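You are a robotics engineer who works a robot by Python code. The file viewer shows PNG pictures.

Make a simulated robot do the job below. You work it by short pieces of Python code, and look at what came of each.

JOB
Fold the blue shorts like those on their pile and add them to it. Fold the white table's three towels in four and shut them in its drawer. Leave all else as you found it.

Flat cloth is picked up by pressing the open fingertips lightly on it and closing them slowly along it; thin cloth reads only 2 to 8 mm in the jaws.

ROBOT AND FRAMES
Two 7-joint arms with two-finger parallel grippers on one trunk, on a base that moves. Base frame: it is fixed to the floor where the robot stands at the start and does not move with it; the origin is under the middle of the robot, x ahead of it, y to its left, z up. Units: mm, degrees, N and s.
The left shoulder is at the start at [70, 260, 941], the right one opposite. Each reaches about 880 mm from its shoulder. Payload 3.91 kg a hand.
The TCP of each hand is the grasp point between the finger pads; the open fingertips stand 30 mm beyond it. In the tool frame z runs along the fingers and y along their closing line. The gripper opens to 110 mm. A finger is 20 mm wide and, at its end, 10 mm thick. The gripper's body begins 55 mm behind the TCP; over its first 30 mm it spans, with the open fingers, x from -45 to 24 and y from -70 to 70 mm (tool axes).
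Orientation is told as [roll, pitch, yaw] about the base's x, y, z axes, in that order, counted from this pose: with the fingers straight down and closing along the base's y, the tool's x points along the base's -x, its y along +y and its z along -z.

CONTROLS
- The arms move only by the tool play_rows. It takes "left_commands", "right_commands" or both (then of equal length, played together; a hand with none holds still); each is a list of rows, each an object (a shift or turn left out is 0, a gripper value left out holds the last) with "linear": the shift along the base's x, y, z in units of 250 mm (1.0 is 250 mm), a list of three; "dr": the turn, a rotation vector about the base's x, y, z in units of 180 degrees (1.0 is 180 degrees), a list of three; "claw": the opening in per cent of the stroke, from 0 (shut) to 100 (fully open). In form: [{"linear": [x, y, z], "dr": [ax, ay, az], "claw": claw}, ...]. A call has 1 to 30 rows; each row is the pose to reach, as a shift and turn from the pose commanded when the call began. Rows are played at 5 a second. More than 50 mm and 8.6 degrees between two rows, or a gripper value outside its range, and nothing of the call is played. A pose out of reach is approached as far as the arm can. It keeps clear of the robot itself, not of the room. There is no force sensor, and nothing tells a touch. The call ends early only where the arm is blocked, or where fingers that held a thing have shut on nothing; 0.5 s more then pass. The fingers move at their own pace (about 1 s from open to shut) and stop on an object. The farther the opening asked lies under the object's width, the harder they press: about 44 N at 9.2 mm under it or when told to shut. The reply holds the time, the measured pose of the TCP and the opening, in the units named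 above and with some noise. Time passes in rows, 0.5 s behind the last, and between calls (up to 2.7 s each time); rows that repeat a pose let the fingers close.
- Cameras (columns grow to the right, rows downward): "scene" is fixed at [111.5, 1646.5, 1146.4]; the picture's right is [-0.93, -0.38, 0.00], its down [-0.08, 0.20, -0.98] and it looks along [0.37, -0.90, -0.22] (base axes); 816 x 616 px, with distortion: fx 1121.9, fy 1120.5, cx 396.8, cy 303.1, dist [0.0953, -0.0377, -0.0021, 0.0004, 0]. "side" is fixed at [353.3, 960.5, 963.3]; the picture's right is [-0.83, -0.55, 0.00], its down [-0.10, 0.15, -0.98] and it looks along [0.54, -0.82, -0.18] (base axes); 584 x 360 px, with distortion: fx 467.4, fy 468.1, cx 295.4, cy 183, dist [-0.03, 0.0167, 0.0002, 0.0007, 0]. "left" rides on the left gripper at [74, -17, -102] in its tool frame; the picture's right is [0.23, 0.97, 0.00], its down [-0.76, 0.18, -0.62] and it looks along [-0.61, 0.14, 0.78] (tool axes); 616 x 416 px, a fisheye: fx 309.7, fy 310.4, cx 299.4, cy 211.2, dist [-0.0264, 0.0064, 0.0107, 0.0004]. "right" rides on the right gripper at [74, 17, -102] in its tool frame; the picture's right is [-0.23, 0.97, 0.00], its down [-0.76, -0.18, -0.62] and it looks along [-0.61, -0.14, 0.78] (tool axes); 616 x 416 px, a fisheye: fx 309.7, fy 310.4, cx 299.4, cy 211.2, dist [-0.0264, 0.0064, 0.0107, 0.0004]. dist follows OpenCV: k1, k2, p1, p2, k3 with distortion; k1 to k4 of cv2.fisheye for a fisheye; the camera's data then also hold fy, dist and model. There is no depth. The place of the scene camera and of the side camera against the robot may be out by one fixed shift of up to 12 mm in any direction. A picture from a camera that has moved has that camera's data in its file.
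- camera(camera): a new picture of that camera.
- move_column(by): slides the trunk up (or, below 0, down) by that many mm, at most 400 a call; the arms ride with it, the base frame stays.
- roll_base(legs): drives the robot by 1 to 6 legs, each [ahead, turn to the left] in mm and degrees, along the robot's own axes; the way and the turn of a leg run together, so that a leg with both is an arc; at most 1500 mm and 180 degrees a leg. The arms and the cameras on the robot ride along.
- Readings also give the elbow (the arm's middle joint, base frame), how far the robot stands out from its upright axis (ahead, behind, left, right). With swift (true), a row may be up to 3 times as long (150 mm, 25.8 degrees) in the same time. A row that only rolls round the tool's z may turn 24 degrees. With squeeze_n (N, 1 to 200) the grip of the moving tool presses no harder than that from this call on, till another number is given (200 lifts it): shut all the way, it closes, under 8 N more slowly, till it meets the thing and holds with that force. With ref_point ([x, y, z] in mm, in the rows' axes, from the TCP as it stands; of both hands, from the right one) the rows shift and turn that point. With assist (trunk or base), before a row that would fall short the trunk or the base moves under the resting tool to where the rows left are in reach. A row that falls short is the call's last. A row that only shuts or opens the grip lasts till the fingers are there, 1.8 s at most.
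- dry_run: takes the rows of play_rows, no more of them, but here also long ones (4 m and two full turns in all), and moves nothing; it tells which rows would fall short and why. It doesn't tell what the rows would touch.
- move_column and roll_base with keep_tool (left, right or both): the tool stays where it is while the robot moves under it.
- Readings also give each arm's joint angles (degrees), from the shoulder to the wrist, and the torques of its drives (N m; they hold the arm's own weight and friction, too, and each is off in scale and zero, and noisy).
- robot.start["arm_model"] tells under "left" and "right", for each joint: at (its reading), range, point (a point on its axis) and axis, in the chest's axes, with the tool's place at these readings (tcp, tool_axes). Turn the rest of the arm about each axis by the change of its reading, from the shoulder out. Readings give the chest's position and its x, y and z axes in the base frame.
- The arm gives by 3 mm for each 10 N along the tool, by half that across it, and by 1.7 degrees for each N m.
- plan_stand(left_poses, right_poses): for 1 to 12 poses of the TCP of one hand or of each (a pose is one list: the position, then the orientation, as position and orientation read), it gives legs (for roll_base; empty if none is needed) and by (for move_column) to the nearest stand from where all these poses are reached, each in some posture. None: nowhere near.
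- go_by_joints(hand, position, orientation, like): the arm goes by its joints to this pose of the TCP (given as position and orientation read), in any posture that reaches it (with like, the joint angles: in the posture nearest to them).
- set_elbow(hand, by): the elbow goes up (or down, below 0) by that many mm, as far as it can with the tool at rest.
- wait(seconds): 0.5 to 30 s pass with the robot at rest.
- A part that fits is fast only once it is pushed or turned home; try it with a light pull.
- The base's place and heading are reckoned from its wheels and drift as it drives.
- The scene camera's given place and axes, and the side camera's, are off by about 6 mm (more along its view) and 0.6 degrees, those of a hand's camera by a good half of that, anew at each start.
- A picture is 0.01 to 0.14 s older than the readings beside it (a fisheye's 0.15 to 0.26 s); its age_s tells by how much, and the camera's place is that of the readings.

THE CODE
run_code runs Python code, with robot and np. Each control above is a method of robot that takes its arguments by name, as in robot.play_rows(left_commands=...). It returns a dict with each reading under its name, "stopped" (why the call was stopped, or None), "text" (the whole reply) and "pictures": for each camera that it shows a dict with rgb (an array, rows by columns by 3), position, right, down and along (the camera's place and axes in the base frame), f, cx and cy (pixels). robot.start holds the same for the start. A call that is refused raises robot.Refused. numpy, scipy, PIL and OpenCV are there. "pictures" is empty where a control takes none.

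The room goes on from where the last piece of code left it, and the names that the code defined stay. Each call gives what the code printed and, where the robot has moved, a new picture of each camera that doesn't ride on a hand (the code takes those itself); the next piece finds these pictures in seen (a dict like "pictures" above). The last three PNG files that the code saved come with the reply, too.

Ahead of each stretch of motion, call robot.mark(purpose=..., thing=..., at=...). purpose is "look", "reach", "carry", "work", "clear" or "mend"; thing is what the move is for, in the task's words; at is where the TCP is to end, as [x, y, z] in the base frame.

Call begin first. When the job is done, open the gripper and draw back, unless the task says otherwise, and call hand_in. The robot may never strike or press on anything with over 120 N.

Request:
begin()

```text
The code runs in /workdir/runs/start0.
time_s: 0.0
left_position: [371.2, 475.8, 920.0]
left_orientation: [0.0, 0.0, -0.1]
left_gripper_width: 110.0
left_joint angles: [-4.2, 137.2, 8.5, 116.9, -65.8, 41.7, 131.8]
left_joint torques: [10.86, 18.03, 6.17, -4.56, 0.07, -0.14, -0.3]
left_elbow: [121.0, 514.0, 1219.0]
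right_position: [455.7, 29.5, 842.7]
right_orientation: [0.0, 0.0, 0.1]
right_gripper_width: 110.0
right_joint angles: [142.1, -11.2, -131.4, 99.4, -29.3, 42.7, -154.9]
right_joint torques: [18.39, 9.56, 3.74, -8.99, 0.0, 0.08, 0.15]
right_elbow: [311.0, -164.0, 1218.0]
trunk travel left (down, up): [-451.0, 489.0]
robot x, y, heading: [-0.9, -1.9, 0.0]
stands out: [510.0, 280.0, 600.0, 330.0]
chest position: [0.1, 0.2, 940.8]
chest axes: [[1.0, 0.0, -0.0001], [0.0, 1.0, -0.0002], [0.0001, 0.0002, 1.0]]
at 0 s; pictures: scene, side
```

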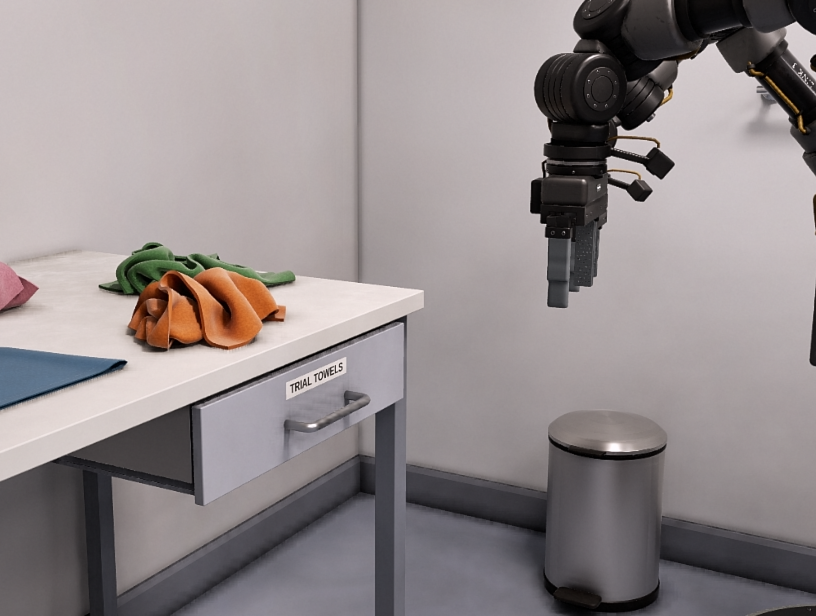

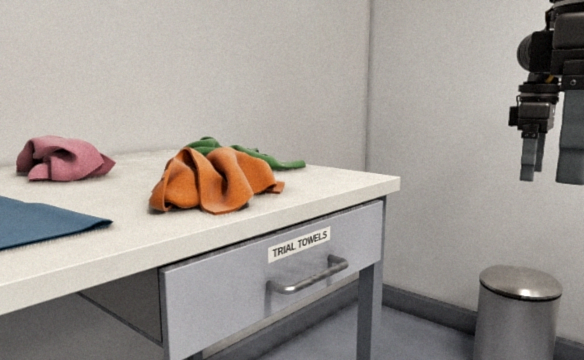

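```python
from PIL import Image
import json
print(robot.start.keys())
for k,v in robot.start.items():
    if k not in ('pictures','text'): print(k, v)
for c in ['left','right']:
    r=robot.camera(camera=c)
    p=r['pictures'][c]
    print({k:v for k,v in p.items() if k!='rgb'})
    Image.fromarray(p['rgb']).save(f'{c}.png')
print([m for m in dir(robot) if not m.startswith('_')])
```

```text
dict_keys(['stopped', 'text', 'time_s', 'left_position', 'left_orientation', 'left_gripper_width', 'left_joint angles', 'left_joint torques', 'left_elbow', 'right_position', 'right_orientation', 'right_gripper_width', 'right_joint angles', 'right_joint torques', 'right_elbow', 'trunk travel left (down, up)', 'robot x, y, heading', 'stands out', 'chest position', 'chest axes', 'pictures', 'arm_model'])
stopped None
time_s 0.0
left_position [371.2, 475.8, 920.0]
left_orientation [0.0, 0.0, -0.1]
left_gripper_width 110.0
left_joint angles [-4.2, 137.2, 8.5, 116.9, -65.8, 41.7, 131.8]
left_joint torques [10.86, 18.03, 6.17, -4.56, 0.07, -0.14, -0.3]
left_elbow [121.0, 514.0, 1219.0]
right_position [455.7, 29.5, 842.7]
right_orientation [0.0, 0.0, 0.1]
right_gripper_width 110.0
right_joint angles [142.1, -11.2, -131.4, 99.4, -29.3, 42.7, -154.9]
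right_joint torques [18.39, 9.56, 3.74, -8.99, 0.0, 0.08, 0.15]
right_elbow [311.0, -164.0, 1218.0]
trunk travel left (down, up) [-451.0, 489.0]
robot x, y, heading [-0.9, -1.9, 0.0]
stands out [510.0, 280.0, 600.0, 330.0]
chest position [0.1, 0.2, 940.8]
chest axes [[1.0, 0.0, -0.0001], [0.0, 1.0, -0.0002], [0.0001, 0.0002, 1.0]]
arm_model {'left': {'at': [-4.24, 137.21, 8.54, 116.91, -65.75, 41.69, 131.75], 'range': [[-66.0, 170.0], [-23.0, 147.0], [-147.0, 147.0], [2.0, 144.0], [-84.0, 84.0], [-115.0, 115.0], [-172.0, 172.0]], 'point': [[69.9, 187.6, 0.1], [69.9, 259.9, 0.1], [76.0, 337.0, 83.2], [121.2, 513.5, 278.0], [336.5, 436.9, 227.4], [370.9, 475.3, 169.6], [370.9, 475.4, 114.6]], 'axis': [[0.0, -1.0, -0.0002], [0.9973, 0.0, -0.0737], [-0.0541, -0.6791, -0.732], [0.0985, 0.7259, -0.6807], [-0.498, -0.5563, -0.6652], [-0.7451, 0.667, 0.0001], [-0.0001, -0.0003, 1.0]], 'slides': [False, False, False, False, False, False, False], 'tcp': [370.9, 475.4, -20.4], 'tool_axes': [[-1.0, 0.0014, -0.0001], [0.0014, 1.0, 0.0003], [0.0001, 0.0003, -1.0]]}, 'right': {'at': [142.09, -11.2, -131.4, 99.43, -29.25, 42.73, -154.92], 'range': [[-66.0, 170.0], [-23.0, 147.0], [-147.0, 147.0], [2.0, 144.0], [-84.0, 84.0], [-115.0, 115.0], [-172.0, 172.0]], 'point': [[69.9, -188.0, 0.0], [69.9, -260.4, 0.0], [138.3, -238.3, 87.9], [311.3, -164.1, 276.8], [408.0, 6.7, 149.1], [455.6, 29.1, 92.1], [455.5, 29.1, 37.1]], 'axis': [[0.0, -1.0, -0.0002], [0.7891, 0.0001, -0.6143], [0.6026, 0.1941, 0.7741], [-0.6708, 0.6486, 0.3595], [0.6653, 0.3121, 0.6782], [-0.4251, 0.9051, 0.0005], [-0.0006, 0.0003, -1.0]], 'slides': [False, False, False, False, False, False, False], 'tcp': [455.5, 29.1, -97.9], 'tool_axes': [[-1.0, -0.0013, 0.0006], [-0.0013, 1.0, 0.0003], [-0.0006, 0.0003, -1.0]]}}
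{'position': array([ 297.1,  458.7, 1021.9]), 'right': array([-2.257e-01,  9.742e-01,  1.000e-04]), 'down': array([0.7612, 0.1763, 0.6241]), 'along': array([ 0.6081,  0.1409, -0.7813]), 'f': 309.7, 'cx': 299.4, 'cy': 211.2, 'fy': 310.4, 'dist': array([-0.0264,  0.0064,  0.0107,  0.0004]), 'model': 'fisheye', 'age_s': 0.24}
{'position': array([381.7,  46.5, 944.8]), 'right': array([2.259e-01, 9.741e-01, 5.000e-04]), 'down': array([ 0.7616, -0.1769,  0.6235]), 'along': array([ 0.6074, -0.1405, -0.7818]), 'f': 309.7, 'cx': 299.4, 'cy': 211.2, 'fy': 310.4, 'dist': array([-0.0264,  0.0064,  0.0107,  0.0004]), 'model': 'fisheye', 'age_s': 0.198}
['Refused', 'start']
at 0 s; pictures: left.png, right.png
```

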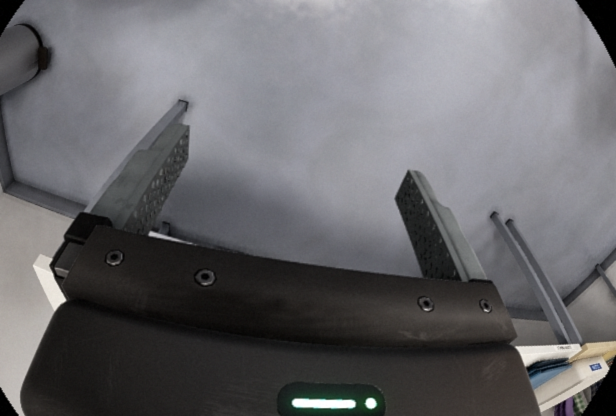

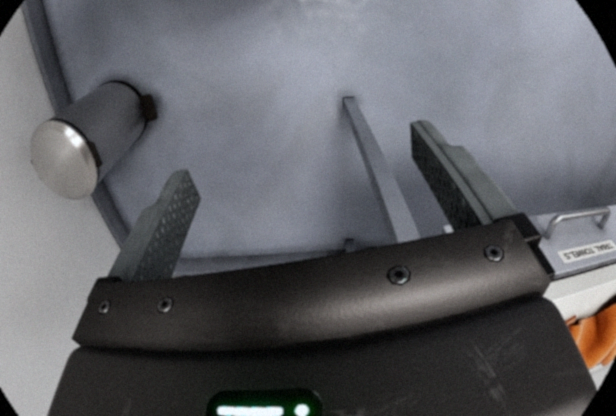

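```python
import cv2
from scipy.spatial.transform import Rotation as Rot
def K(p): return np.array([[p['f'],0,p['cx']],[0,p.get('fy',p['f']),p['cy']],[0,0,1.]])
def Rc(p): return np.array([p['right'],p['down'],p['along']],float)
def ray(p,uv):
    uv=np.array(uv,float).reshape(-1,1,2)
    d=np.array(p.get('dist',[0,0,0,0,0]),float)
    if p.get('model')=='fisheye':
        q=uv.reshape(-1,2)
        m=np.c_[(q[:,0]-p['cx'])/p['f'],(q[:,1]-p['cy'])/p['fy']]
        rd=np.linalg.norm(m,axis=1); th=rd.copy()
        for _ in range(20):
            f=th*(1+d[0]*th**2+d[1]*th**4+d[2]*th**6+d[3]*th**8)-rd
            fp=1+3*d[0]*th**2+5*d[1]*th**4+7*d[2]*th**6+9*d[3]*th**8
            th=th-f/fp
        v=np.c_[m/np.maximum(rd,1e-9)[:,None]*np.sin(th)[:,None],np.cos(th)]
    else:
        n=cv2.undistortPoints(uv,K(p),d).reshape(-1,2)
        v=np.c_[n,np.ones(len(n))]
    v=v@Rc(p)
    v/=np.linalg.norm(v,axis=1)[:,None]
    return v if len(v)>1 else v[0]
def proj(p,X):
    X=np.array(X,float).reshape(-1,3)
    c=(X-np.array(p['position']))@Rc(p).T
    d=np.array(p.get('dist',[0,0,0,0,0]),float)
    if p.get('model')=='fisheye':
        r=np.hypot(c[:,0],c[:,1]); th=np.arctan2(r,c[:,2])
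        td=th*(1+d[0]*th**2+d[1]*th**4+d[2]*th**6+d[3]*th**8)
        s=td/np.maximum(r,1e-9)
        out=np.c_[p['f']*c[:,0]*s+p['cx'],p['fy']*c[:,1]*s+p['cy']]
    else:
        out=cv2.projectPoints(c.reshape(-1,1,3),np.zeros(3),np.zeros(3),K(p),d)[0].reshape(-1,2)
    return out if len(out)>1 else out[0]
def onz(p,uv,z):
    v=np.atleast_2d(ray(p,uv)); o=np.array(p['position'],float)
    X=o+v*((z-o[2])/v[:,2])[:,None]
    return X if len(X)>1 else X[0]
def tri(*obs):
    A=np.zeros((3,3));b=np.zeros(3)
    for p,uv in obs:
        v=ray(p,uv);M=np.eye(3)-np.outer(v,v);A+=M;b+=M@np.array(p['position'])
    X=np.linalg.solve(A,b)
    return X.round(1),[float(np.linalg.norm(proj(p,X)-uv).round(1)) for p,uv in obs]
def crop(p,box,s,name):
    im=Image.fromarray(p['rgb'] if isinstance(p,dict) else p).crop(box)
    im=im.resize((int(im.width*s),int(im.height*s)),Image.LANCZOS); im.save(name)
np.set_printoptions(precision=1,suppress=True)
S0=robot.start['pictures']['scene'];D0=robot.start['pictures']['side']
print({k:v for k,v in S0.items() if k!='rgb'})
print('corner',tri((S0,(423,291)),(D0,(400,177))))
print('drawer tl',tri((S0,(199,405)),(D0,(164,269))))
print('drawer tr',tri((S0,(404,323)),(D0,(383,200))))
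print('shorts corner',tri((S0,(126,362)),(D0,(112,222))))
print('pink tip',tri((S0,(38,289)),(D0,(115,163))))
print('green tip',tri((S0,(294,276)),(D0,(305,164))))
print('orange tip',tri((S0,(285,307)),(D0,(284,183))))
crop(S0,(0,220,440,520),2.5,'a.png');crop(D0,(0,110,420,360),2.5,'b.png')
```

```text
{'position': array([ 111.5, 1646.5, 1146.4]), 'right': array([-0.9, -0.4,  0. ]), 'down': array([-0.1,  0.2, -1. ]), 'along': array([ 0.4, -0.9, -0.2]), 'f': 1121.9, 'cx': 396.8, 'cy': 303.1, 'fy': 1120.5, 'dist': array([ 0.1, -0. , -0. ,  0. ,  0. ]), 'model': 'radial', 'age_s': 0.08}
corner (array([567.1, 421.4, 864.9]), [6.7, 6.7])
drawer tl (array([774.4, 609.1, 757.4]), [3.2, 3.1])
drawer tr (array([630.4, 322.3, 803.4]), [8.0, 7.1])
shorts corner (array([865.1, 613.5, 800.8]), [4.4, 4.0])
pink tip (array([1155.9,  402. ,  824.6]), [6.5, 4.6])
green tip (array([914.3,  89.1, 803.9]), [6.7, 4.8])
orange tip (array([832.7, 282.2, 800.4]), [5.8, 4.5])
at 0 s; pictures: a.png, b.png
```

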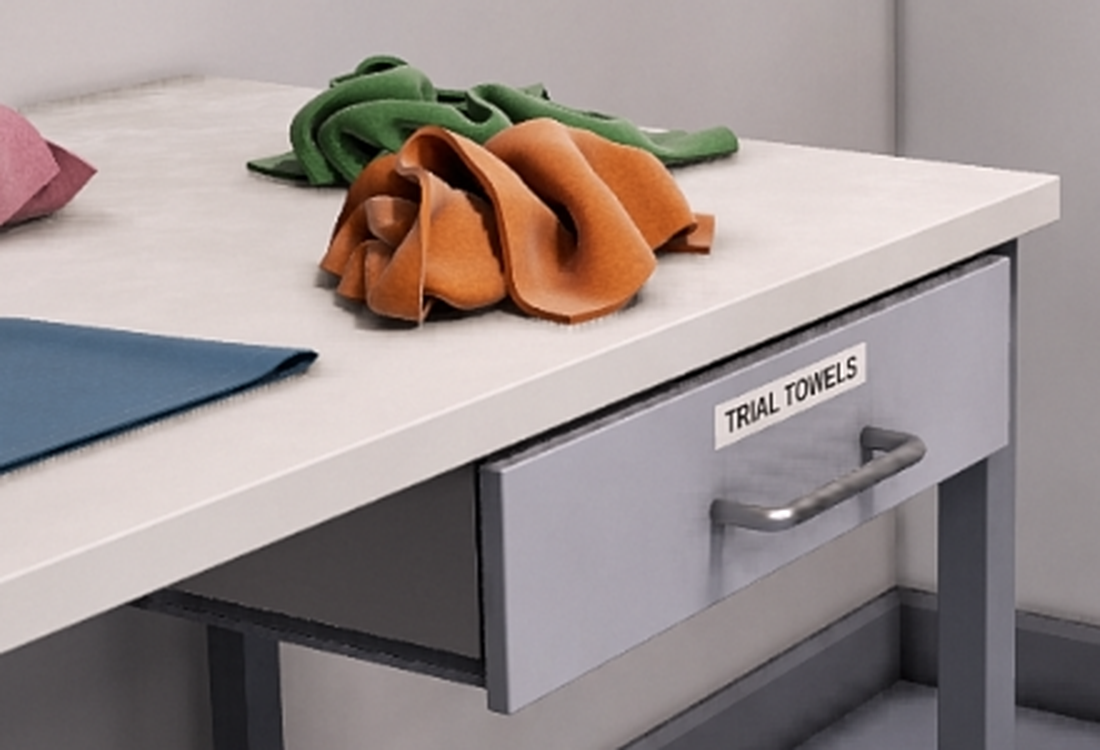

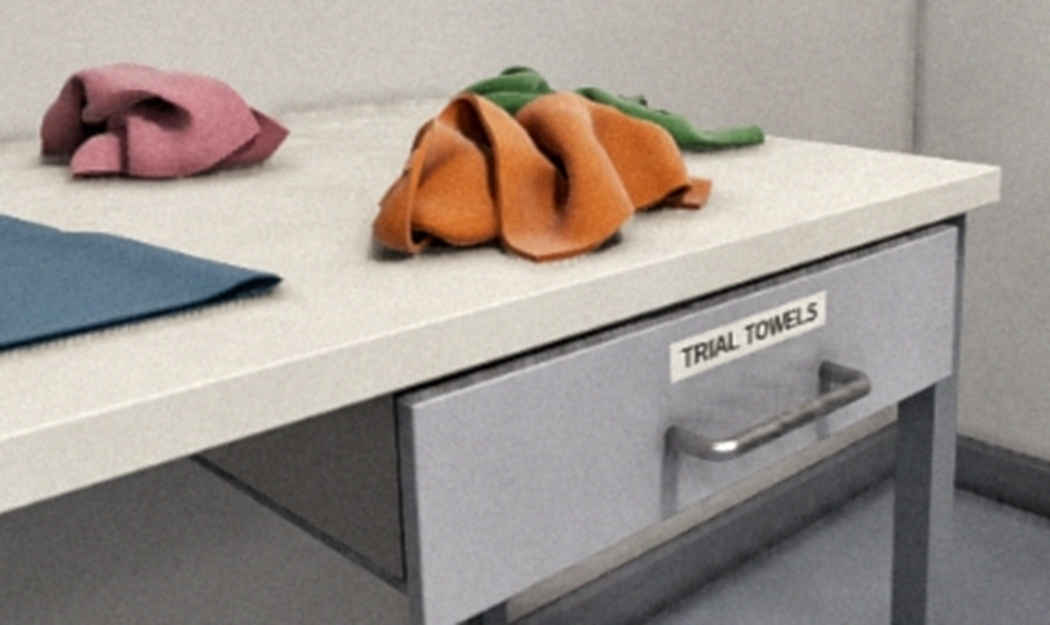

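```python
L0=robot.camera(camera='left')['pictures']['left'];R0=robot.camera(camera='right')['pictures']['right']
print('leg foot L',onz(L0,(183,103),0),'R',onz(R0,(349,98),0))
print('far legs',onz(L0,(495,213),0),onz(L0,(510,220),0))
print('back leg',onz(L0,(165,228),0),onz(R0,(349,243),0))
print('wall corner',onz(L0,(8,187),0),onz(R0,(128,250),0))
print('bin',onz(R0,(120,100),0))
for z in (750,780,800,820):
    print(z,onz(S0,[(423,291),(0,453),(80,250)],z),onz(D0,[(400,177),(0,283)],z), onz(L0,[(40,255),(580,345)],z))
crop(L0,(456,280,616,416),6,'a.png');crop(R0,(456,180,616,416),4,'b.png')
Image.open('a.png').rotate(180).save('a.png');Image.open('b.png').rotate(180).save('b.png')
```

```text
leg foot L [705.4 126.6   0. ] R [705.9 132.9   0. ]
far legs [ 883.9 1594.2    0. ] [ 900.9 1731.     0. ]
back leg [1336.3   42.7    0. ] [1334.6   45.5   -0. ]
wall corner [ 1298.1 -1035.6     0. ] [ 1162.9 -1011.5     0. ]
bin [ 489.8 -622.7    0. ]
750 [[ 763.1  -73.2  750. ]
 [ 880.6  804.5  750. ]
 [1535.5 -176.4  750. ]] [[ 801.7 -217.8  750. ]
 [ 921.7  728.1  750. ]] [[ 713.7   72.3  750. ]
 [ 918.1 1745.7  750. ]]
780 [[ 713.8   56.9  780. ]
 [ 822.4  868.2  780. ]
 [1427.8  -38.4  780. ]] [[738.6 -52.  780. ]
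 [841.8 760.8 780. ]] [[ 667.7  115.   780. ]
 [ 849.6 1603.7  780. ]]
800 [[ 680.9  143.7  800. ]
 [ 783.5  910.7  800. ]
 [1355.9   53.6  800. ]] [[696.6  58.4 800. ]
 [788.5 782.6 800. ]] [[ 637.1  143.4  800. ]
 [ 803.9 1509.   800. ]]
820 [[ 648.   230.5  820. ]
 [ 744.7  953.2  820. ]
 [1284.1  145.5  820. ]] [[654.5 168.9 820. ]
 [735.2 804.4 820. ]] [[ 606.4  171.8  820. ]
 [ 758.2 1414.4  820. ]]
at 0 s; pictures: a.png, b.png
```

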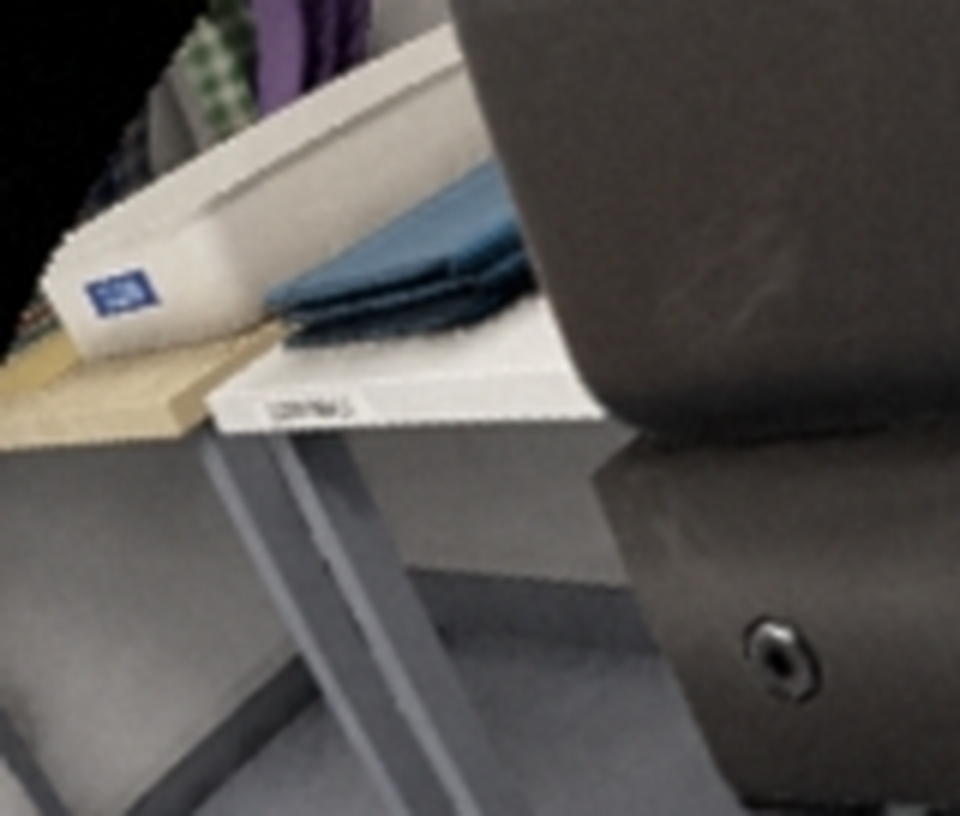

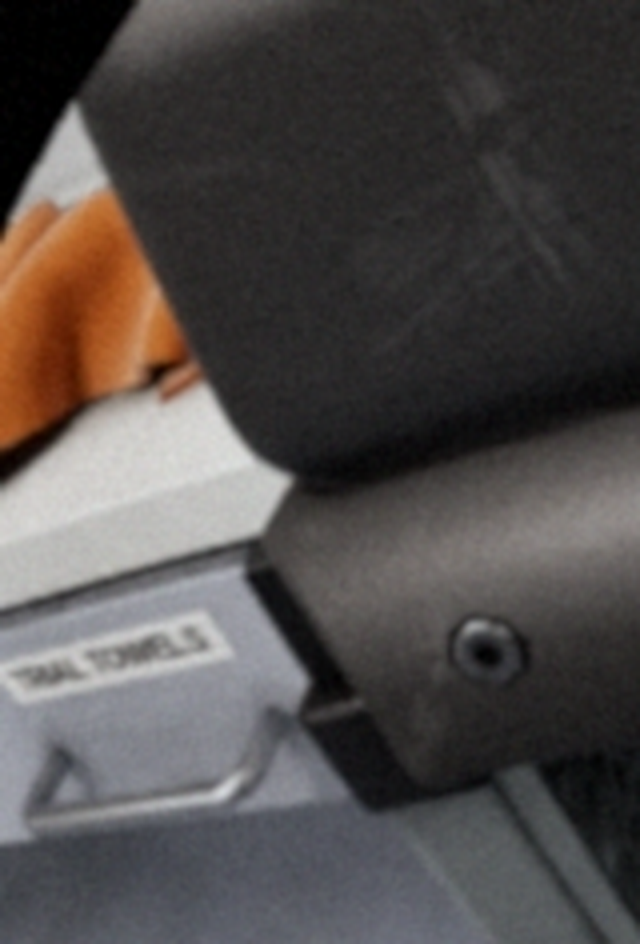

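```python
import time
crop(L0,(0,200,160,340),6,'a.png')
print(tri((S0,(423,291)),(D0,(400,177)),(L0,(33,265))))
print(tri((S0,(424,308)),(D0,(400,190)),(L0,(41,254))))
AM=robot.start['arm_model']
def fk(side,q):
    m=AM[side];R=np.eye(3);t=np.zeros(3);pts=[]
    for i in range(7):
        a=np.array(m['axis'][i]);a=a/np.linalg.norm(a);p=np.array(m['point'][i])
        pts.append(R@p+t)
        Ri=Rot.from_rotvec(a*np.radians(q[i]-m['at'][i])).as_matrix()
        t=R@(p-Ri@p)+t;R=R@Ri
    return R@np.array(m['tcp'])+t,R@np.array(m['tool_axes']).T,np.array(pts)
for s in ('left','right'):
    p,R,pts=fk(s,np.zeros(7));print(s,p,R,pts,sep='\n')
print(robot.plan_stand(left_poses=[[1100,1200,820,0,0,-7]],right_poses=[[1050,800,820,0,0,-7]]))
```

```text
(array([687.8,  99.1, 796.7]), [7.4, 6.1, 3.1])
(array([685. , 102.9, 771.7]), [7.2, 6.0, 2.8])
left
[  70.1  260.  -877.8]
[[-1.  0.  0.]
 [ 0.  1.  0.]
 [-0.  0. -1.]]
[[  69.9  187.6    0.1]
 [  69.9  259.9    0.1]
 [  69.9  259.9 -113.4]
 [ 101.   260.  -378.3]
 [  70.1  260.  -610.3]
 [  70.1  260.1 -687.8]
 [  70.1  260.  -742.8]]
right
[  70.2 -260.2 -878.1]
[[-1.  0.  0.]
 [ 0.  1.  0.]
 [-0.  0. -1.]]
[[  69.9 -188.     0. ]
 [  69.9 -260.4   -0. ]
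 [  69.9 -260.3 -113.6]
 [ 101.  -260.3 -378.4]
 [  70.  -260.2 -610.5]
 [  70.  -260.2 -688.1]
 [  70.1 -260.2 -743.1]]
{'stopped': None, 'text': 'legs: [[0.0, 55.0], [915.5, 0.0], [0.0, -55.0]]\nby: 0.0', 'legs': [[0.0, 55.0], [915.5, 0.0], [0.0, -55.0]], 'by': 0.0, 'pictures': {}}
at 0 s; pictures: scene, side, a.png
```

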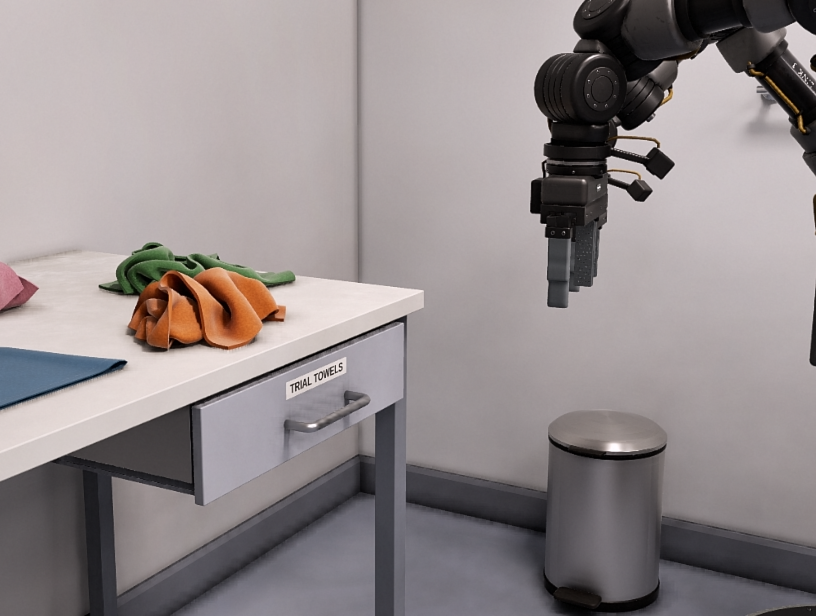

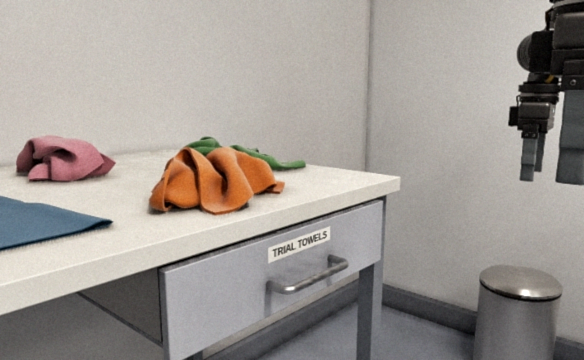

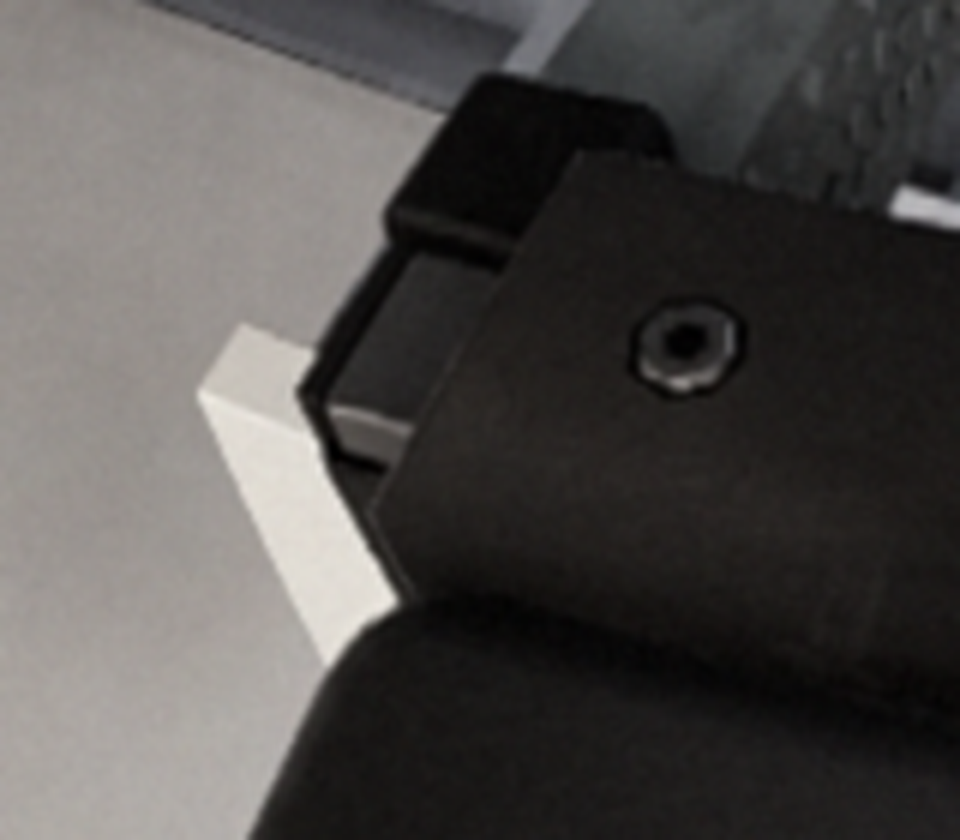

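```python
R00=np.diag([-1.,1,-1])
def ori2R(o): return Rot.from_euler('xyz',o,degrees=True).as_matrix()@R00
def R2ori(R): return Rot.from_matrix(R@R00.T).as_euler('xyz',degrees=True)
last=dict(robot.start); cmd={}; claw={'left':100.,'right':100.}
def sync(r,sides=('left','right')):
    for s in sides: cmd[s]=(np.array(r[s+'_position'],float),ori2R(r[s+'_orientation']))
def upd(r):
    for k,v in r.items():
        if k!='pictures': last[k]=v
def show(r=None):
    r=r or last
    print('t',r.get('time_s'),'stopped',r.get('stopped'),'base',r.get('robot x, y, heading'),'chest',r.get('chest position'))
    for s in ('left','right'):
        print(' ',s,r.get(s+'_position'),r.get(s+'_orientation'),'w',r.get(s+'_gripper_width'),'q',r.get(s+'_joint angles'),'elb',r.get(s+'_elbow'))
sync(robot.start)
def mkrows(side,poses):
    p0,R0_=cmd[side];rows=[]
    for p,R,c in poses:
        rows.append({'linear':[float(x) for x in (p-p0)/250],'dr':[float(x) for x in Rot.from_matrix(R@R0_.T).as_rotvec()/np.pi],'claw':float(np.clip(c,0,100))})
    return rows
def play(seq,**kw):
    # seq: side -> list of (p,R,claw), equal length
    n=len(next(iter(seq.values())));r=None
    for i in range(0,n,30):
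        a={s+'_commands':mkrows(s,v[i:i+30]) for s,v in seq.items()}
        r=robot.play_rows(**a,**kw);upd(r)
        if r['stopped']:
            print('STOPPED',r['stopped']);print(r['text']);sync(r,seq.keys())
            for s,v in seq.items(): claw[s]=v[min(i+29,n-1)][2]
            return r
        for s,v in seq.items():
            e=v[min(i+29,n-1)];cmd[s]=(e[0].copy(),e[1].copy());claw[s]=e[2]
    return r
def slerp(Ra,Rb,t): return Rot.from_rotvec(Rot.from_matrix(Rb@Ra.T).as_rotvec()*t).as_matrix()@Ra
def plan(wps,step=45,astep=7.5,start=None):
    # wps: list of dicts side->(p,ori or R or None,claw or None); optional 'n','step'
    sides=[s for s in ('left','right') if any(s in w for w in wps)]
    cur={s:(start[s] if start else (cmd[s][0],cmd[s][1],claw[s])) for s in sides};seq={s:[] for s in sides}
    for w in wps:
        tg={};n=w.get('n',1)
        for s in sides:
            if s in w:
                p,o,c=(list(w[s])+[None,None])[:3]
                p=cur[s][0] if p is None else np.array(p,float)
                R=cur[s][1] if o is None else (np.array(o) if np.ndim(o)==2 else ori2R(o))
                tg[s]=(p,R,cur[s][2] if c is None else c)
            else: tg[s]=cur[s]
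            n=max(n,int(np.ceil(np.linalg.norm(tg[s][0]-cur[s][0])/w.get('step',step)-1e-6)),int(np.ceil(np.degrees(Rot.from_matrix(tg[s][1]@cur[s][1].T).magnitude())/w.get('astep',astep)-1e-6)))
        for i in range(1,n+1):
            t=i/n
            for s in sides: seq[s].append((cur[s][0]*(1-t)+tg[s][0]*t,slerp(cur[s][1],tg[s][1],t),cur[s][2]*(1-t)+tg[s][2]*t))
        cur=tg
    return seq
def dry(seq):
    n=len(next(iter(seq.values())));idx=np.unique(np.linspace(0,n-1,min(n,30)).round().astype(int))
    r=robot.dry_run(**{s+'_commands':mkrows(s,[v[i] for i in idx]) for s,v in seq.items()});print(n,'rows;',r['text'][:900]);return r
def pic(c,name=None,rot=True,s=1.5):
    p=robot.camera(camera=c)['pictures'][c]
    if name:
        im=Image.fromarray(p['rgb'])
        if rot and c in('left','right'): im=im.rotate(180)
        im.resize((int(im.width*s),int(im.height*s)),Image.LANCZOS).save(name)
    return p
robot.mark(purpose='reach',thing='blue shorts',at=[880,1050,1130])
r=robot.move_column(by=200);upd(r);sync(r);show()
seq=plan([{'left':([450,260,1130],[0,-15,0]),'right':([450,-260,1130],[0,-15,0])}])
dry(seq)
```

```text
t 3.1 stopped None base [-0.9, -1.9, 0.0] chest [0.3, 0.4, 1140.6]
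  left [371.6, 476.3, 1119.4] [0.0, 0.0, -0.1] w 110.0 q [-4.3, 137.2, 8.5, 116.8, -65.7, 41.7, 131.7] elb [122.0, 514.1, 1418.0]
  right [455.4, 29.2, 1042.0] [0.0, 0.1, 0.1] w 110.0 q [142.1, -11.2, -131.5, 99.6, -29.1, 42.6, -154.8] elb [311.0, -164.0, 1418.0]
7 rows; left hand would fall short: row 7 (row 7: joint 5, 7 at its end (1 is at the shoulder); short by 6.0 mm and 0.0 degrees; the last pose is in reach with the trunk moved by -50.0 mm; with assist the robot looks for a place from which the rows are in reach)
right hand would fall short: row 6, 7 (row 6: joint 3, 7 at its end (1 is at the shoulder); short by 32.0 mm and 1.0 degrees; the last pose is in reach with the trunk moved by -50.0 mm; with assist the robot looks for a place from which the rows are in reach)
at 3 s; pictures: scene, side
```

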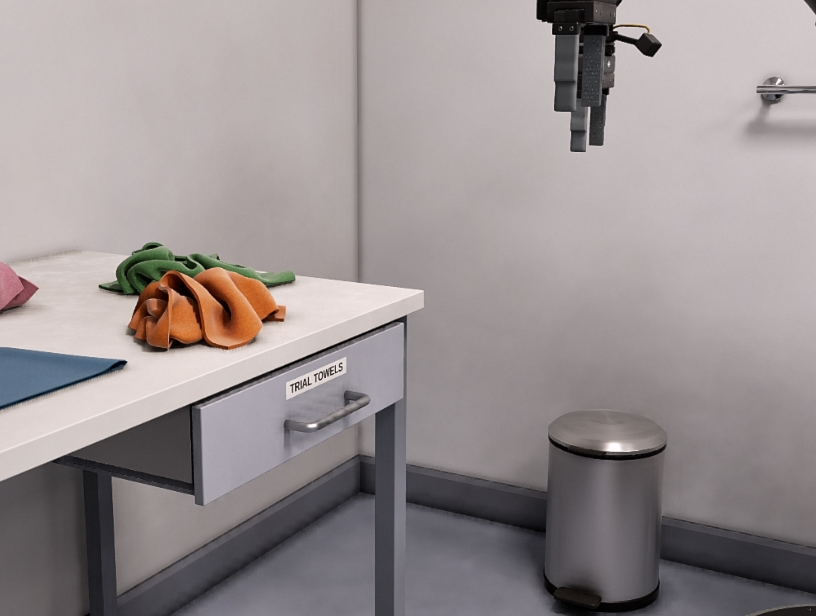

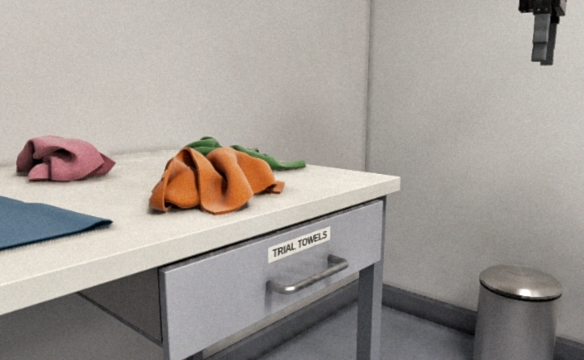

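```python
from scipy.optimize import least_squares
LIM=np.array(AM['left']['range'])
_AX={s:np.array(AM[s]['axis'])/np.linalg.norm(AM[s]['axis'],axis=1)[:,None] for s in ('left','right')}
_PT={s:np.array(AM[s]['point']) for s in ('left','right')}
def rod(a,t):
    Kx=np.array([[0,-a[2],a[1]],[a[2],0,-a[0]],[-a[1],a[0],0]]);return np.eye(3)+np.sin(t)*Kx+(1-np.cos(t))*Kx@Kx
def fkj(side,q):
    m=AM[side];R=np.eye(3);t=np.zeros(3);pts=[];ax=[]
    for i in range(7):
        a=_AX[side][i];p=_PT[side][i];pts.append(R@p+t);ax.append(R@a)
        Ri=rod(a,np.radians(q[i]-m['at'][i]));t=R@(p-Ri@p)+t;R=R@Ri
    P=R@np.array(m['tcp'])+t;pts=np.array(pts);ax=np.array(ax)
    J=np.vstack([np.cross(ax,P-pts).T,ax.T*200])
    return P,R@np.array(m['tool_axes']).T,pts,J
def ik(side,p,R,q0,center=0.,it=60):
    q=np.array(q0,float);mid=LIM.mean(1);half=(LIM[:,1]-LIM[:,0])/2
    for k in range(it):
        P,Rr,pts,J=fkj(side,q)
        e=np.r_[p-P,Rot.from_matrix(R@Rr.T).as_rotvec()*200]
        if np.linalg.norm(e)<0.3 and (center==0 or k>it-15): break
        free=np.ones(7,bool)
        for _ in range(3):
            Jf=J*free;Ji=Jf.T@np.linalg.inv(Jf@Jf.T+25*np.eye(6))
            dq=np.degrees(Ji@e)
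            if center and k<it-15:
                x=(q-mid)/half;dq+=(np.eye(7)-Ji@Jf)@(-center*x**5*free)
            hit=((q<=LIM[:,0])&(dq<0))|((q>=LIM[:,1])&(dq>0))
            if not (hit&free).any(): break
            free&=~hit
        m=np.abs(dq).max()
        if m>20:dq*=20/m
        q=np.clip(q+dq,LIM[:,0],LIM[:,1])
    P,Rr,pts,J=fkj(side,q);e=np.r_[p-P,Rot.from_matrix(R@Rr.T).as_rotvec()*200]
    return q,np.linalg.norm(e),pts
def margin(q): return np.minimum(q-LIM[:,0],LIM[:,1]-q).min()
rng=np.random.default_rng(0)
def allik(side,p,R,n=30):
    out=[]
    for i in range(n):
        q,e,pts=ik(side,np.array(p,float),R,rng.uniform(LIM[:,0],LIM[:,1]))
        if e<1: out.append((q,pts[3]))
    return sorted(out,key=lambda a:a[1][2])
for p,o in [([500,200,-310],[0,0,0]),([500,200,-310],[0,0,90]),([500,200,-310],[0,0,-90]),([450,260,0],[0,-15,0])]:
    print(p,o)
    for q,el in allik('left',p,ori2R(o),40)[::2]: print('  ',q.round(),el.round(),round(margin(q)))
```

```text
[500, 200, -310] [0, 0, 0]
   [ 107.   22. -130.  107.  -54.    6.  172.] [420. 378.  89.] 0
[500, 200, -310] [0, 0, 90]
   [ 102.   25. -119.  106.  -64.    4. -101.] [419. 397.  56.] 20
   [ 106.   23. -126.  107.  -57.    5.  -99.] [420. 385.  79.] 21
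   [ 114.   16. -143.  108.  -41.    9.  -94.] [418. 345. 126.] 4
[500, 200, -310] [0, 0, -90]
   [ 88.  29. -96. 104. -84.  -3.  75.] [416. 416. -16.] 0
   [  94.   28. -106.  105.  -75.   -0.   77.] [418. 411.  17.] 9
[450, 260, 0] [0, -15, 0]
   [ 139.   40. -103.  123.  -84.   27.  172.] [279. 478. 230.] 0
   [-40. 140.  77. 123. -83.  27. 172.] [277. 477. 232.] 0
   [-38. 141.  73. 123. -80.  27. 172.] [270. 475. 241.] 0
   [-38. 141.  73. 123. -80.  27. 172.] [269. 475. 241.] 0
   [ 142.   39. -108.  123.  -80.   27.  172.] [269. 475. 241.] 0
at 3 s; pictures: none, as the robot has not moved
```

```python
def tilt(t,yaw,az=0):
    # fingers leaning by t deg toward azimuth az, hand rolled by yaw about vertical first
    return Rot.from_rotvec(np.radians(t)*np.array([np.sin(np.radians(az)),-np.cos(np.radians(az)),0])).as_matrix()@ori2R([0,0,yaw])
QD=[20,20,0,80,0,-90,0];QU=[100,25,-125,100,-50,10,0]
t0=time.time()
for name,q0,yaw in (('down',QD,0),('up',QU,180)):
  for t in (0,25):
    print(name,'tilt',t)
    for z in (100,-50,-200,-300,-400,-500,-600):
        s=''
        for x in range(250,900,50):
            q,e,pts=ik('left',np.array([x,100,z],float),tilt(t,yaw),q0,center=8,it=45)
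            s+=('%4d'%margin(q) if e<1.5 else '   .')
        print('%5d'%z,s)
print('x    ',''.join('%4d'%x for x in range(250,900,50)),time.time()-t0)
```

```text
down tilt 0
  100    .   .   .   .   .   .   .   .   .   .   .   .   .
  -50    .   .   .   .   .   .   .   .   .   2   .   .   .
 -200    .   .   .   .   .   .   .   .   .   .   .   .   .
 -300    .   .   .   .   .   .   .   .   .   9   .   .   .
 -400    .   .   .   .   .   .   0   5  12  10   .   .   .
 -500    7   6   6   7   9  12  15  13  11   .   .   .   .
 -600   26  25  24  21  18  16  14  11   .   .   .   .   .
down tilt 25
  100    .   .   .   .   .   .   .   .   .   .   7   .   .
  -50    .   .   .   .   .   .   .   .   .   .   6  10   .
 -200    .   .   .   .   .   .   .   .   0   7  13  12   .
 -300    .   .   .   .   .   .   2   7  13  16  14  12   .
 -400    1   3   6   9  11  14  18  22  19  17  15   .   .
 -500   16  21  24  27  29  31  26  23  19  17   .   .   .
 -600   15  33  41  36  32  27  24  20  16   .   .   .   .
up tilt 0
  100   15  14  13  13  12  13   1   .   .   .   .   .   .
  -50    0   5  14  18  17  16  14  13   1   .   .   .   .
 -200    .   0   7  17  18  18  16  15  13   .   .   .   .
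 -300    .   2  11  18  18  17  17  16  14   .   .   .   .
 -400    6  13  16  17  17  17  17  17  16   .   .   .   .
 -500   12  15  16  18  19  19  20  20   .   .   .   .   .
 -600   18  21  22  24  25  26  18   .   .   .   .   .   .
up tilt 25
  100    8   9  10  11  11  12  12  12  11   3   .   .   .
  -50    .   .   0   7  16  16  16  15  15  14  15   .   .
 -200    .   .   .   2  11  16  16  17  17  17  18   .   .
 -300    .   .   0   7  14  15  16  18  19  21  23   .   .
 -400    .   .   5   9  12  15  18  21  25  28  16   .   .
 -500    .   0   5  11  18  24  29  33  30  21   .   .   .
 -600   27  29  33  38  39  37  34  29  18   .   .   .   .
x      250 300 350 400 450 500 550 600 650 700 750 800 850 3.010697841644287
at 3 s; pictures: none, as the robot has not moved
```

```python
TA=np.radians(-7.3);O=np.array([686.,100,796]);
def setT():
    global RT
    RT=Rot.from_euler('z',TA).as_matrix()
setT()
def toT(X): return (np.array(X,float)-O)@RT
def W(u,v=None,h=None):
    x=np.array(u if v is None else [u,v,h],float);return x@RT.T+O
print('shorts side',toT(onz(D0,[(112,223),(40,204),(0,197),(0,249)],800)))
print('shorts scene',toT(onz(S0,[(126,363),(0,348),(0,408)],800)))
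f=lambda x,y:(616-x/6,416-y/6)
print('pile',toT(onz(L0,[f(285,345),f(470,328),f(530,295)],796)),'tablecorner',toT(onz(L0,f(205,395),796)))
print('towels',toT(onz(D0,[(152,210),(215,214),(283,193),(28,181),(110,174),(305,168)],796)))
for yl in (-60,-90):
  seq=plan([{'left':([560,300,1150],[0,0,yl]),'right':([560,-300,1150],[0,0,-yl])}])
  dry(seq)
```

```text
shorts side [[128.5 523.5   4. ]
 [316.3 542.6   4. ]
 [420.8 566.4   4. ]
 [120.7 657.8   4. ]]
shorts scene [[ 98.6 546.8   4. ]
 [271.4 569.3   4. ]
 [ 93.  728.2   4. ]]
pile [[  37.7 1519.     0. ]
 [  32.7 1251.1    0. ]
 [  66.1 1237.4    0. ]] tablecorner [ -17.8 1538.2    0. ]
towels [[165.8 440.5   0. ]
 [ 76.  394.    0. ]
 [101.7 220.7   0. ]
 [569.3 470.9   0. ]
 [524.  319.3   0. ]
 [256.4 -25.2   0. ]]
9 rows; left hand would fall short: row 7, 8, 9 (row 7: joint 2, 5 at its end (1 is at the shoulder); short by 6.0 mm and 1.0 degrees; another posture of the arm reaches the last pose; with assist the robot looks for a place from which the rows are in reach)
right hand would fall short: row 3, 4, 5, 6, 7, 8, 9 (row 3: joint 3, 7 at its end (1 is at the shoulder); short by 35.0 mm and 6.0 degrees; another posture of the arm reaches the last pose; with assist the robot looks for a place from which the rows are in reach)
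12 rows; left hand would fall short: row 10, 11, 12 (row 10: joint 2, 5 at its end (1 is at the shoulder); short by 20.0 mm and 7.0 degrees; another posture of the arm reaches the last pose; with assist the robot looks for a place from which the rows are in reach)
right hand would fall short: row 3, 4, 5, 6, 7, 8, 9, 10, 11, 12 (row 3: joint 3, 7 at its end (1 is at the shoulder); short by 22.0 mm and 5.0 degrees; another posture of the arm reaches the last pose; with assist the robot looks for a place from which the rows are in reach)
at 3 s; pictures: scene, side
```

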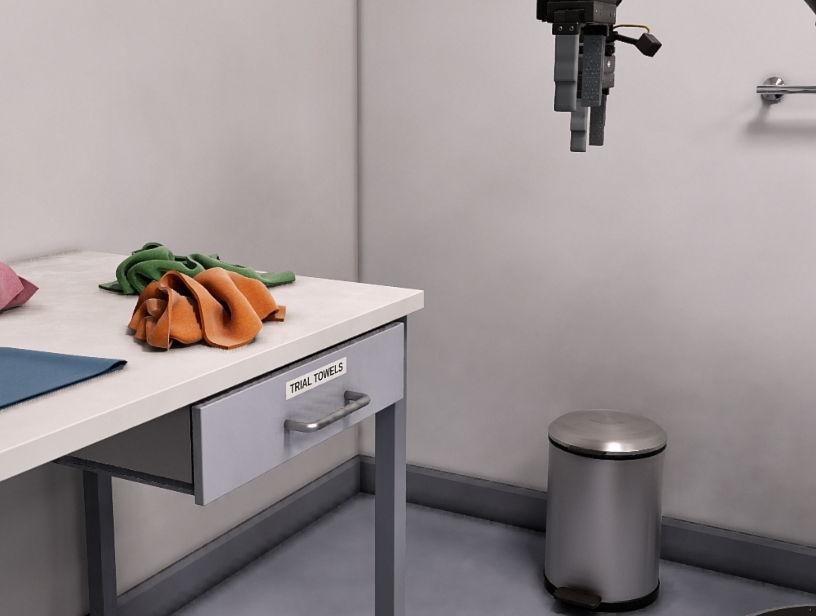

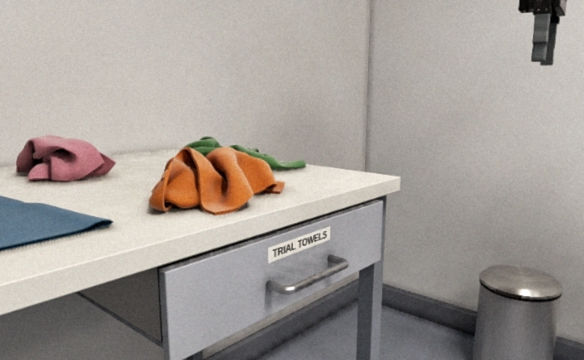

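```python
ch=np.array(last['chest position'])
for s,sg in (('left',1),('right',-1)):
    for yaw in (-90,-120,-150):
        q,e,pts=ik(s,np.array([500,sg*280,1130.])-ch,ori2R([0,0,sg*yaw]),QU,center=8,it=80)
        print(s,yaw,q.round(),round(e,1),round(margin(q)),pts[3].round())
```

```text
left -90 [ 142.   30. -126.  101.  -76.   42.   62.] 0.0 8 [294. 425. 258.]
left -120 [ 142.   30. -127.  101.  -76.   42.   32.] 0.0 8 [294. 425. 258.]
left -150 [ 142.   30. -127.  101.  -76.   42.    2.] 0.0 8 [294. 425. 258.]
right -90 [ 142.   30. -127.  101.  -76.   42.   62.] 0.0 8 [ 294. -425.  258.]
right -120 [ 142.   30. -127.  101.  -76.   42.   32.] 0.0 8 [ 294. -425.  258.]
right -150 [ 142.   30. -127.  101.  -76.   42.    2.] 0.0 8 [ 294. -425.  258.]
at 3 s; pictures: none, as the robot has not moved
```

```python
robot.mark(purpose='reach',thing='blue shorts',at=[500,-280,1130])
for s,sg in (('right',-1),('left',1)):
    try:
        r=robot.go_by_joints(hand=s,position=[500,sg*280,1130],orientation=[0,0,-90*sg],like=[142,30,-126,101,-76,42,62]);upd(r);sync(r);show()
    except robot.Refused as e: print('refused',e)
```

```text
t 7.7 stopped None base [-0.9, -1.9, 0.0] chest [0.2, 0.2, 1140.9]
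  left [371.5, 476.1, 1120.0] [0.0, 0.0, -0.1] w 110.0 q [-4.3, 137.2, 8.5, 116.8, -65.7, 41.7, 131.7] elb [122.0, 514.0, 1419.0]
  right [500.0, -279.8, 1130.0] [-0.2, 0.0, 90.0] w 110.0 q [142.7, 29.3, -127.5, 101.0, -74.9, 41.8, 62.1] elb [292.0, -424.0, 1401.0]
t 13.0 stopped None base [-0.9, -1.9, 0.0] chest [0.2, -0.3, 1140.5]
  left [500.0, 279.7, 1130.0] [-0.1, -0.1, -90.3] w 110.0 q [143.1, 29.0, -128.4, 100.8, -74.3, 42.5, 61.7] elb [291.0, 422.0, 1403.0]
  right [500.0, -280.1, 1129.7] [-0.2, 0.0, 90.1] w 110.0 q [142.7, 29.3, -127.5, 100.9, -75.0, 41.9, 62.0] elb [292.0, -424.0, 1401.0]
at 13 s; pictures: scene, side
```

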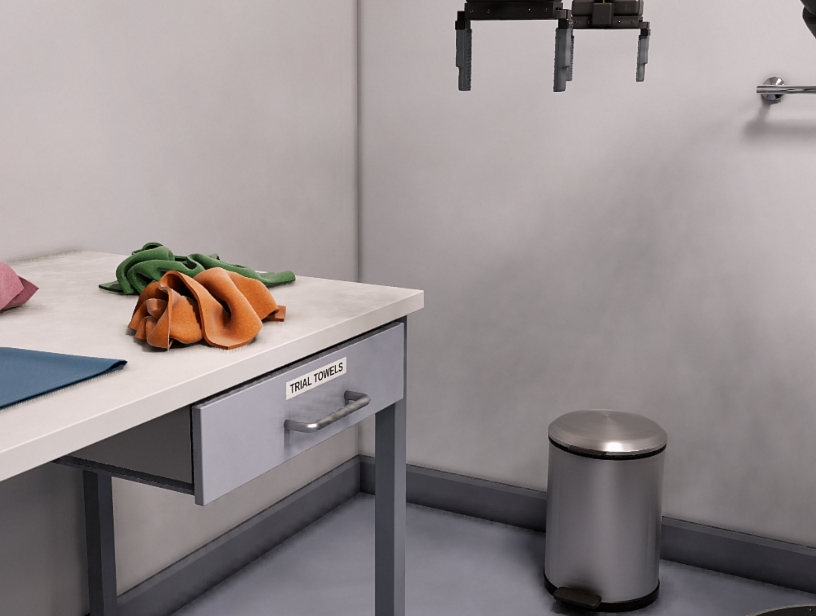

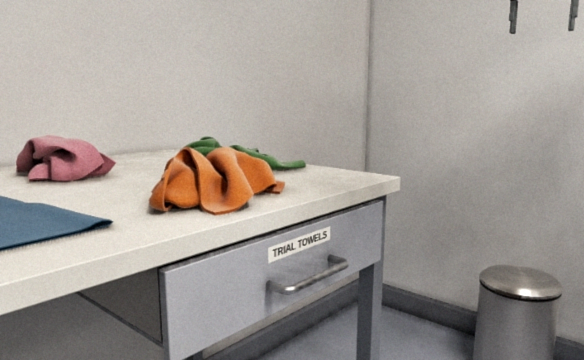

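```python
L1=pic('left','a.png',rot=False);R1=pic('right','b.png',rot=False)
```

```text
at 13 s; pictures: a.png, b.png
```

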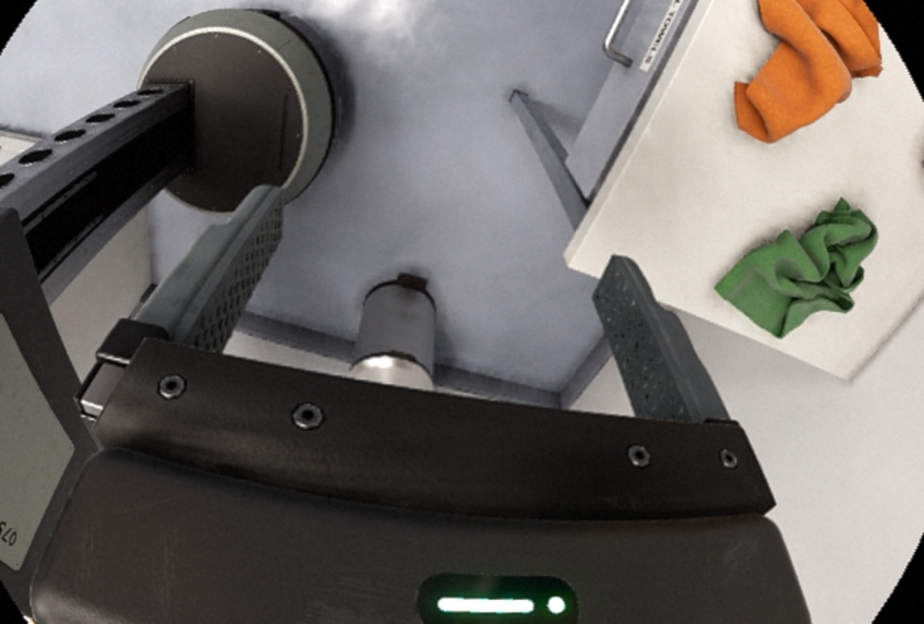

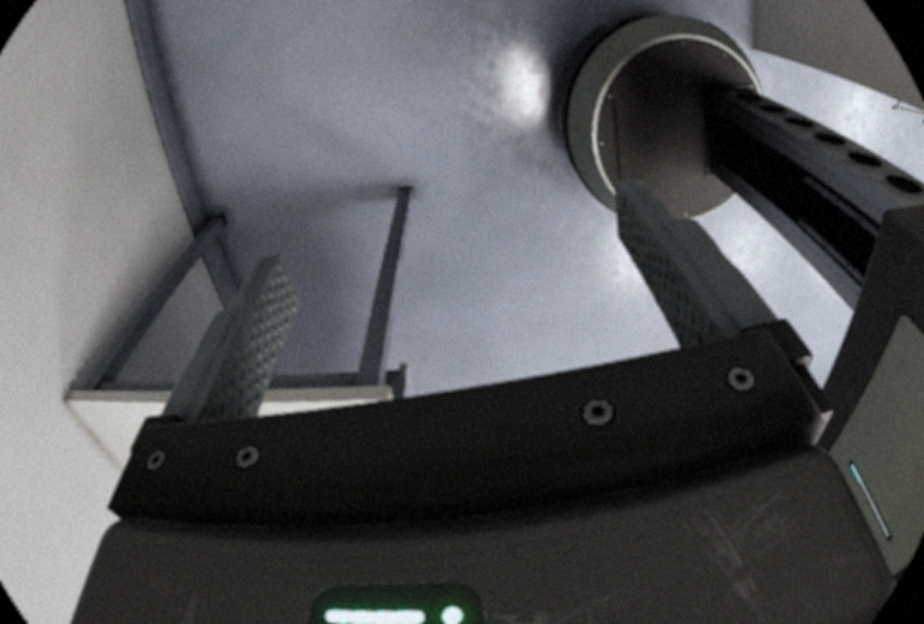

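```python
print('table corners',tri((L1,(565/1.5,262/1.5)),(R1,(392/1.5,401/1.5))),tri((L1,(850/1.5,380/1.5)),(R1,(66/1.5,399/1.5))))
print(toT(onz(L1,[(568/1.5,263/1.5),(850/1.5,380/1.5),(717/1.5,0)],796)))
print('base front',onz(L1,(333/1.5,110/1.5),150),onz(R1,(567/1.5,120/1.5),150))
print('col foot',tri((L1,(193/1.5,82/1.5)),(R1,(708/1.5,172/1.5))),tri((L1,(193/1.5,167/1.5)),(R1,(708/1.5,85/1.5))))
def occl(p):
    # mask of the gripper body in a hand picture
    return None
def top(p,u0,u1,v0,v1,h=0,s=1.5,name=None,grid=50,marks=None):
    # picture up = +u (away from robot), picture left = +v
    us=u1-(np.arange(int((u1-u0)*s))+.5)/s;vs=v1-(np.arange(int((v1-v0)*s))+.5)/s
    V,U=np.meshgrid(vs,us);X=W(np.c_[U.ravel(),V.ravel(),np.full(U.size,h)])
    m=proj(p,X).astype(np.float32).reshape(U.shape+(2,))
    back=((X-p['position'])@np.array(p['along'])).reshape(U.shape)<=0
    im=cv2.remap(p['rgb'],m[...,0],m[...,1],cv2.INTER_CUBIC);im[back]=0
    raw=im.copy()
    if grid:
        ov=im.copy()
        for u in range(int(np.ceil(u0/grid))*grid,int(u1)+1,grid):
            y=int((u1-u)*s);cv2.line(ov,(0,y),(im.shape[1],y),(255,255,0),1)
        for v in range(int(np.ceil(v0/grid))*grid,int(v1)+1,grid):
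            x=int((v1-v)*s);cv2.line(ov,(x,0),(x,im.shape[0]),(255,255,0),1)
        im=cv2.addWeighted(ov,.25,im,.75,0)
        for u in range(int(np.ceil(u0/grid))*grid,int(u1)+1,grid): cv2.putText(im,str(u),(2,int((u1-u)*s)+4),0,.42,(255,0,0),1,cv2.LINE_AA)
        for v in range(int(np.ceil(v0/grid))*grid,int(v1)+1,grid): cv2.putText(im,str(v),(int((v1-v)*s)-14,12),0,.42,(255,0,0),1,cv2.LINE_AA)
    for mk in marks or []: cv2.drawMarker(im,(int((v1-mk[1])*s),int((u1-mk[0])*s)),(255,0,255),cv2.MARKER_CROSS,12,1)
    if name: Image.fromarray(im).save(name)
    return raw
_=top(L1,-100,800,-100,500,0,1.1,'a.png')
```

```text
table corners (array([675.1, 118.2, 793.1]), [2.1, 1.7]) (array([1390.6,   27.4,  784.9]), [0.3, 0.3])
[[-14.7  18.5   0. ]
 [682.4  23.    0. ]
 [ -6.2 353.5   0. ]]
base front [267.9  59.6 150. ] [272.9 -33.8 150. ]
col foot (array([-68.5, 117.3, 232.2]), [0.0, 0.0]) (array([ -73. , -106.6,  223.4]), [0.3, 0.3])
at 13 s; pictures: a.png
```

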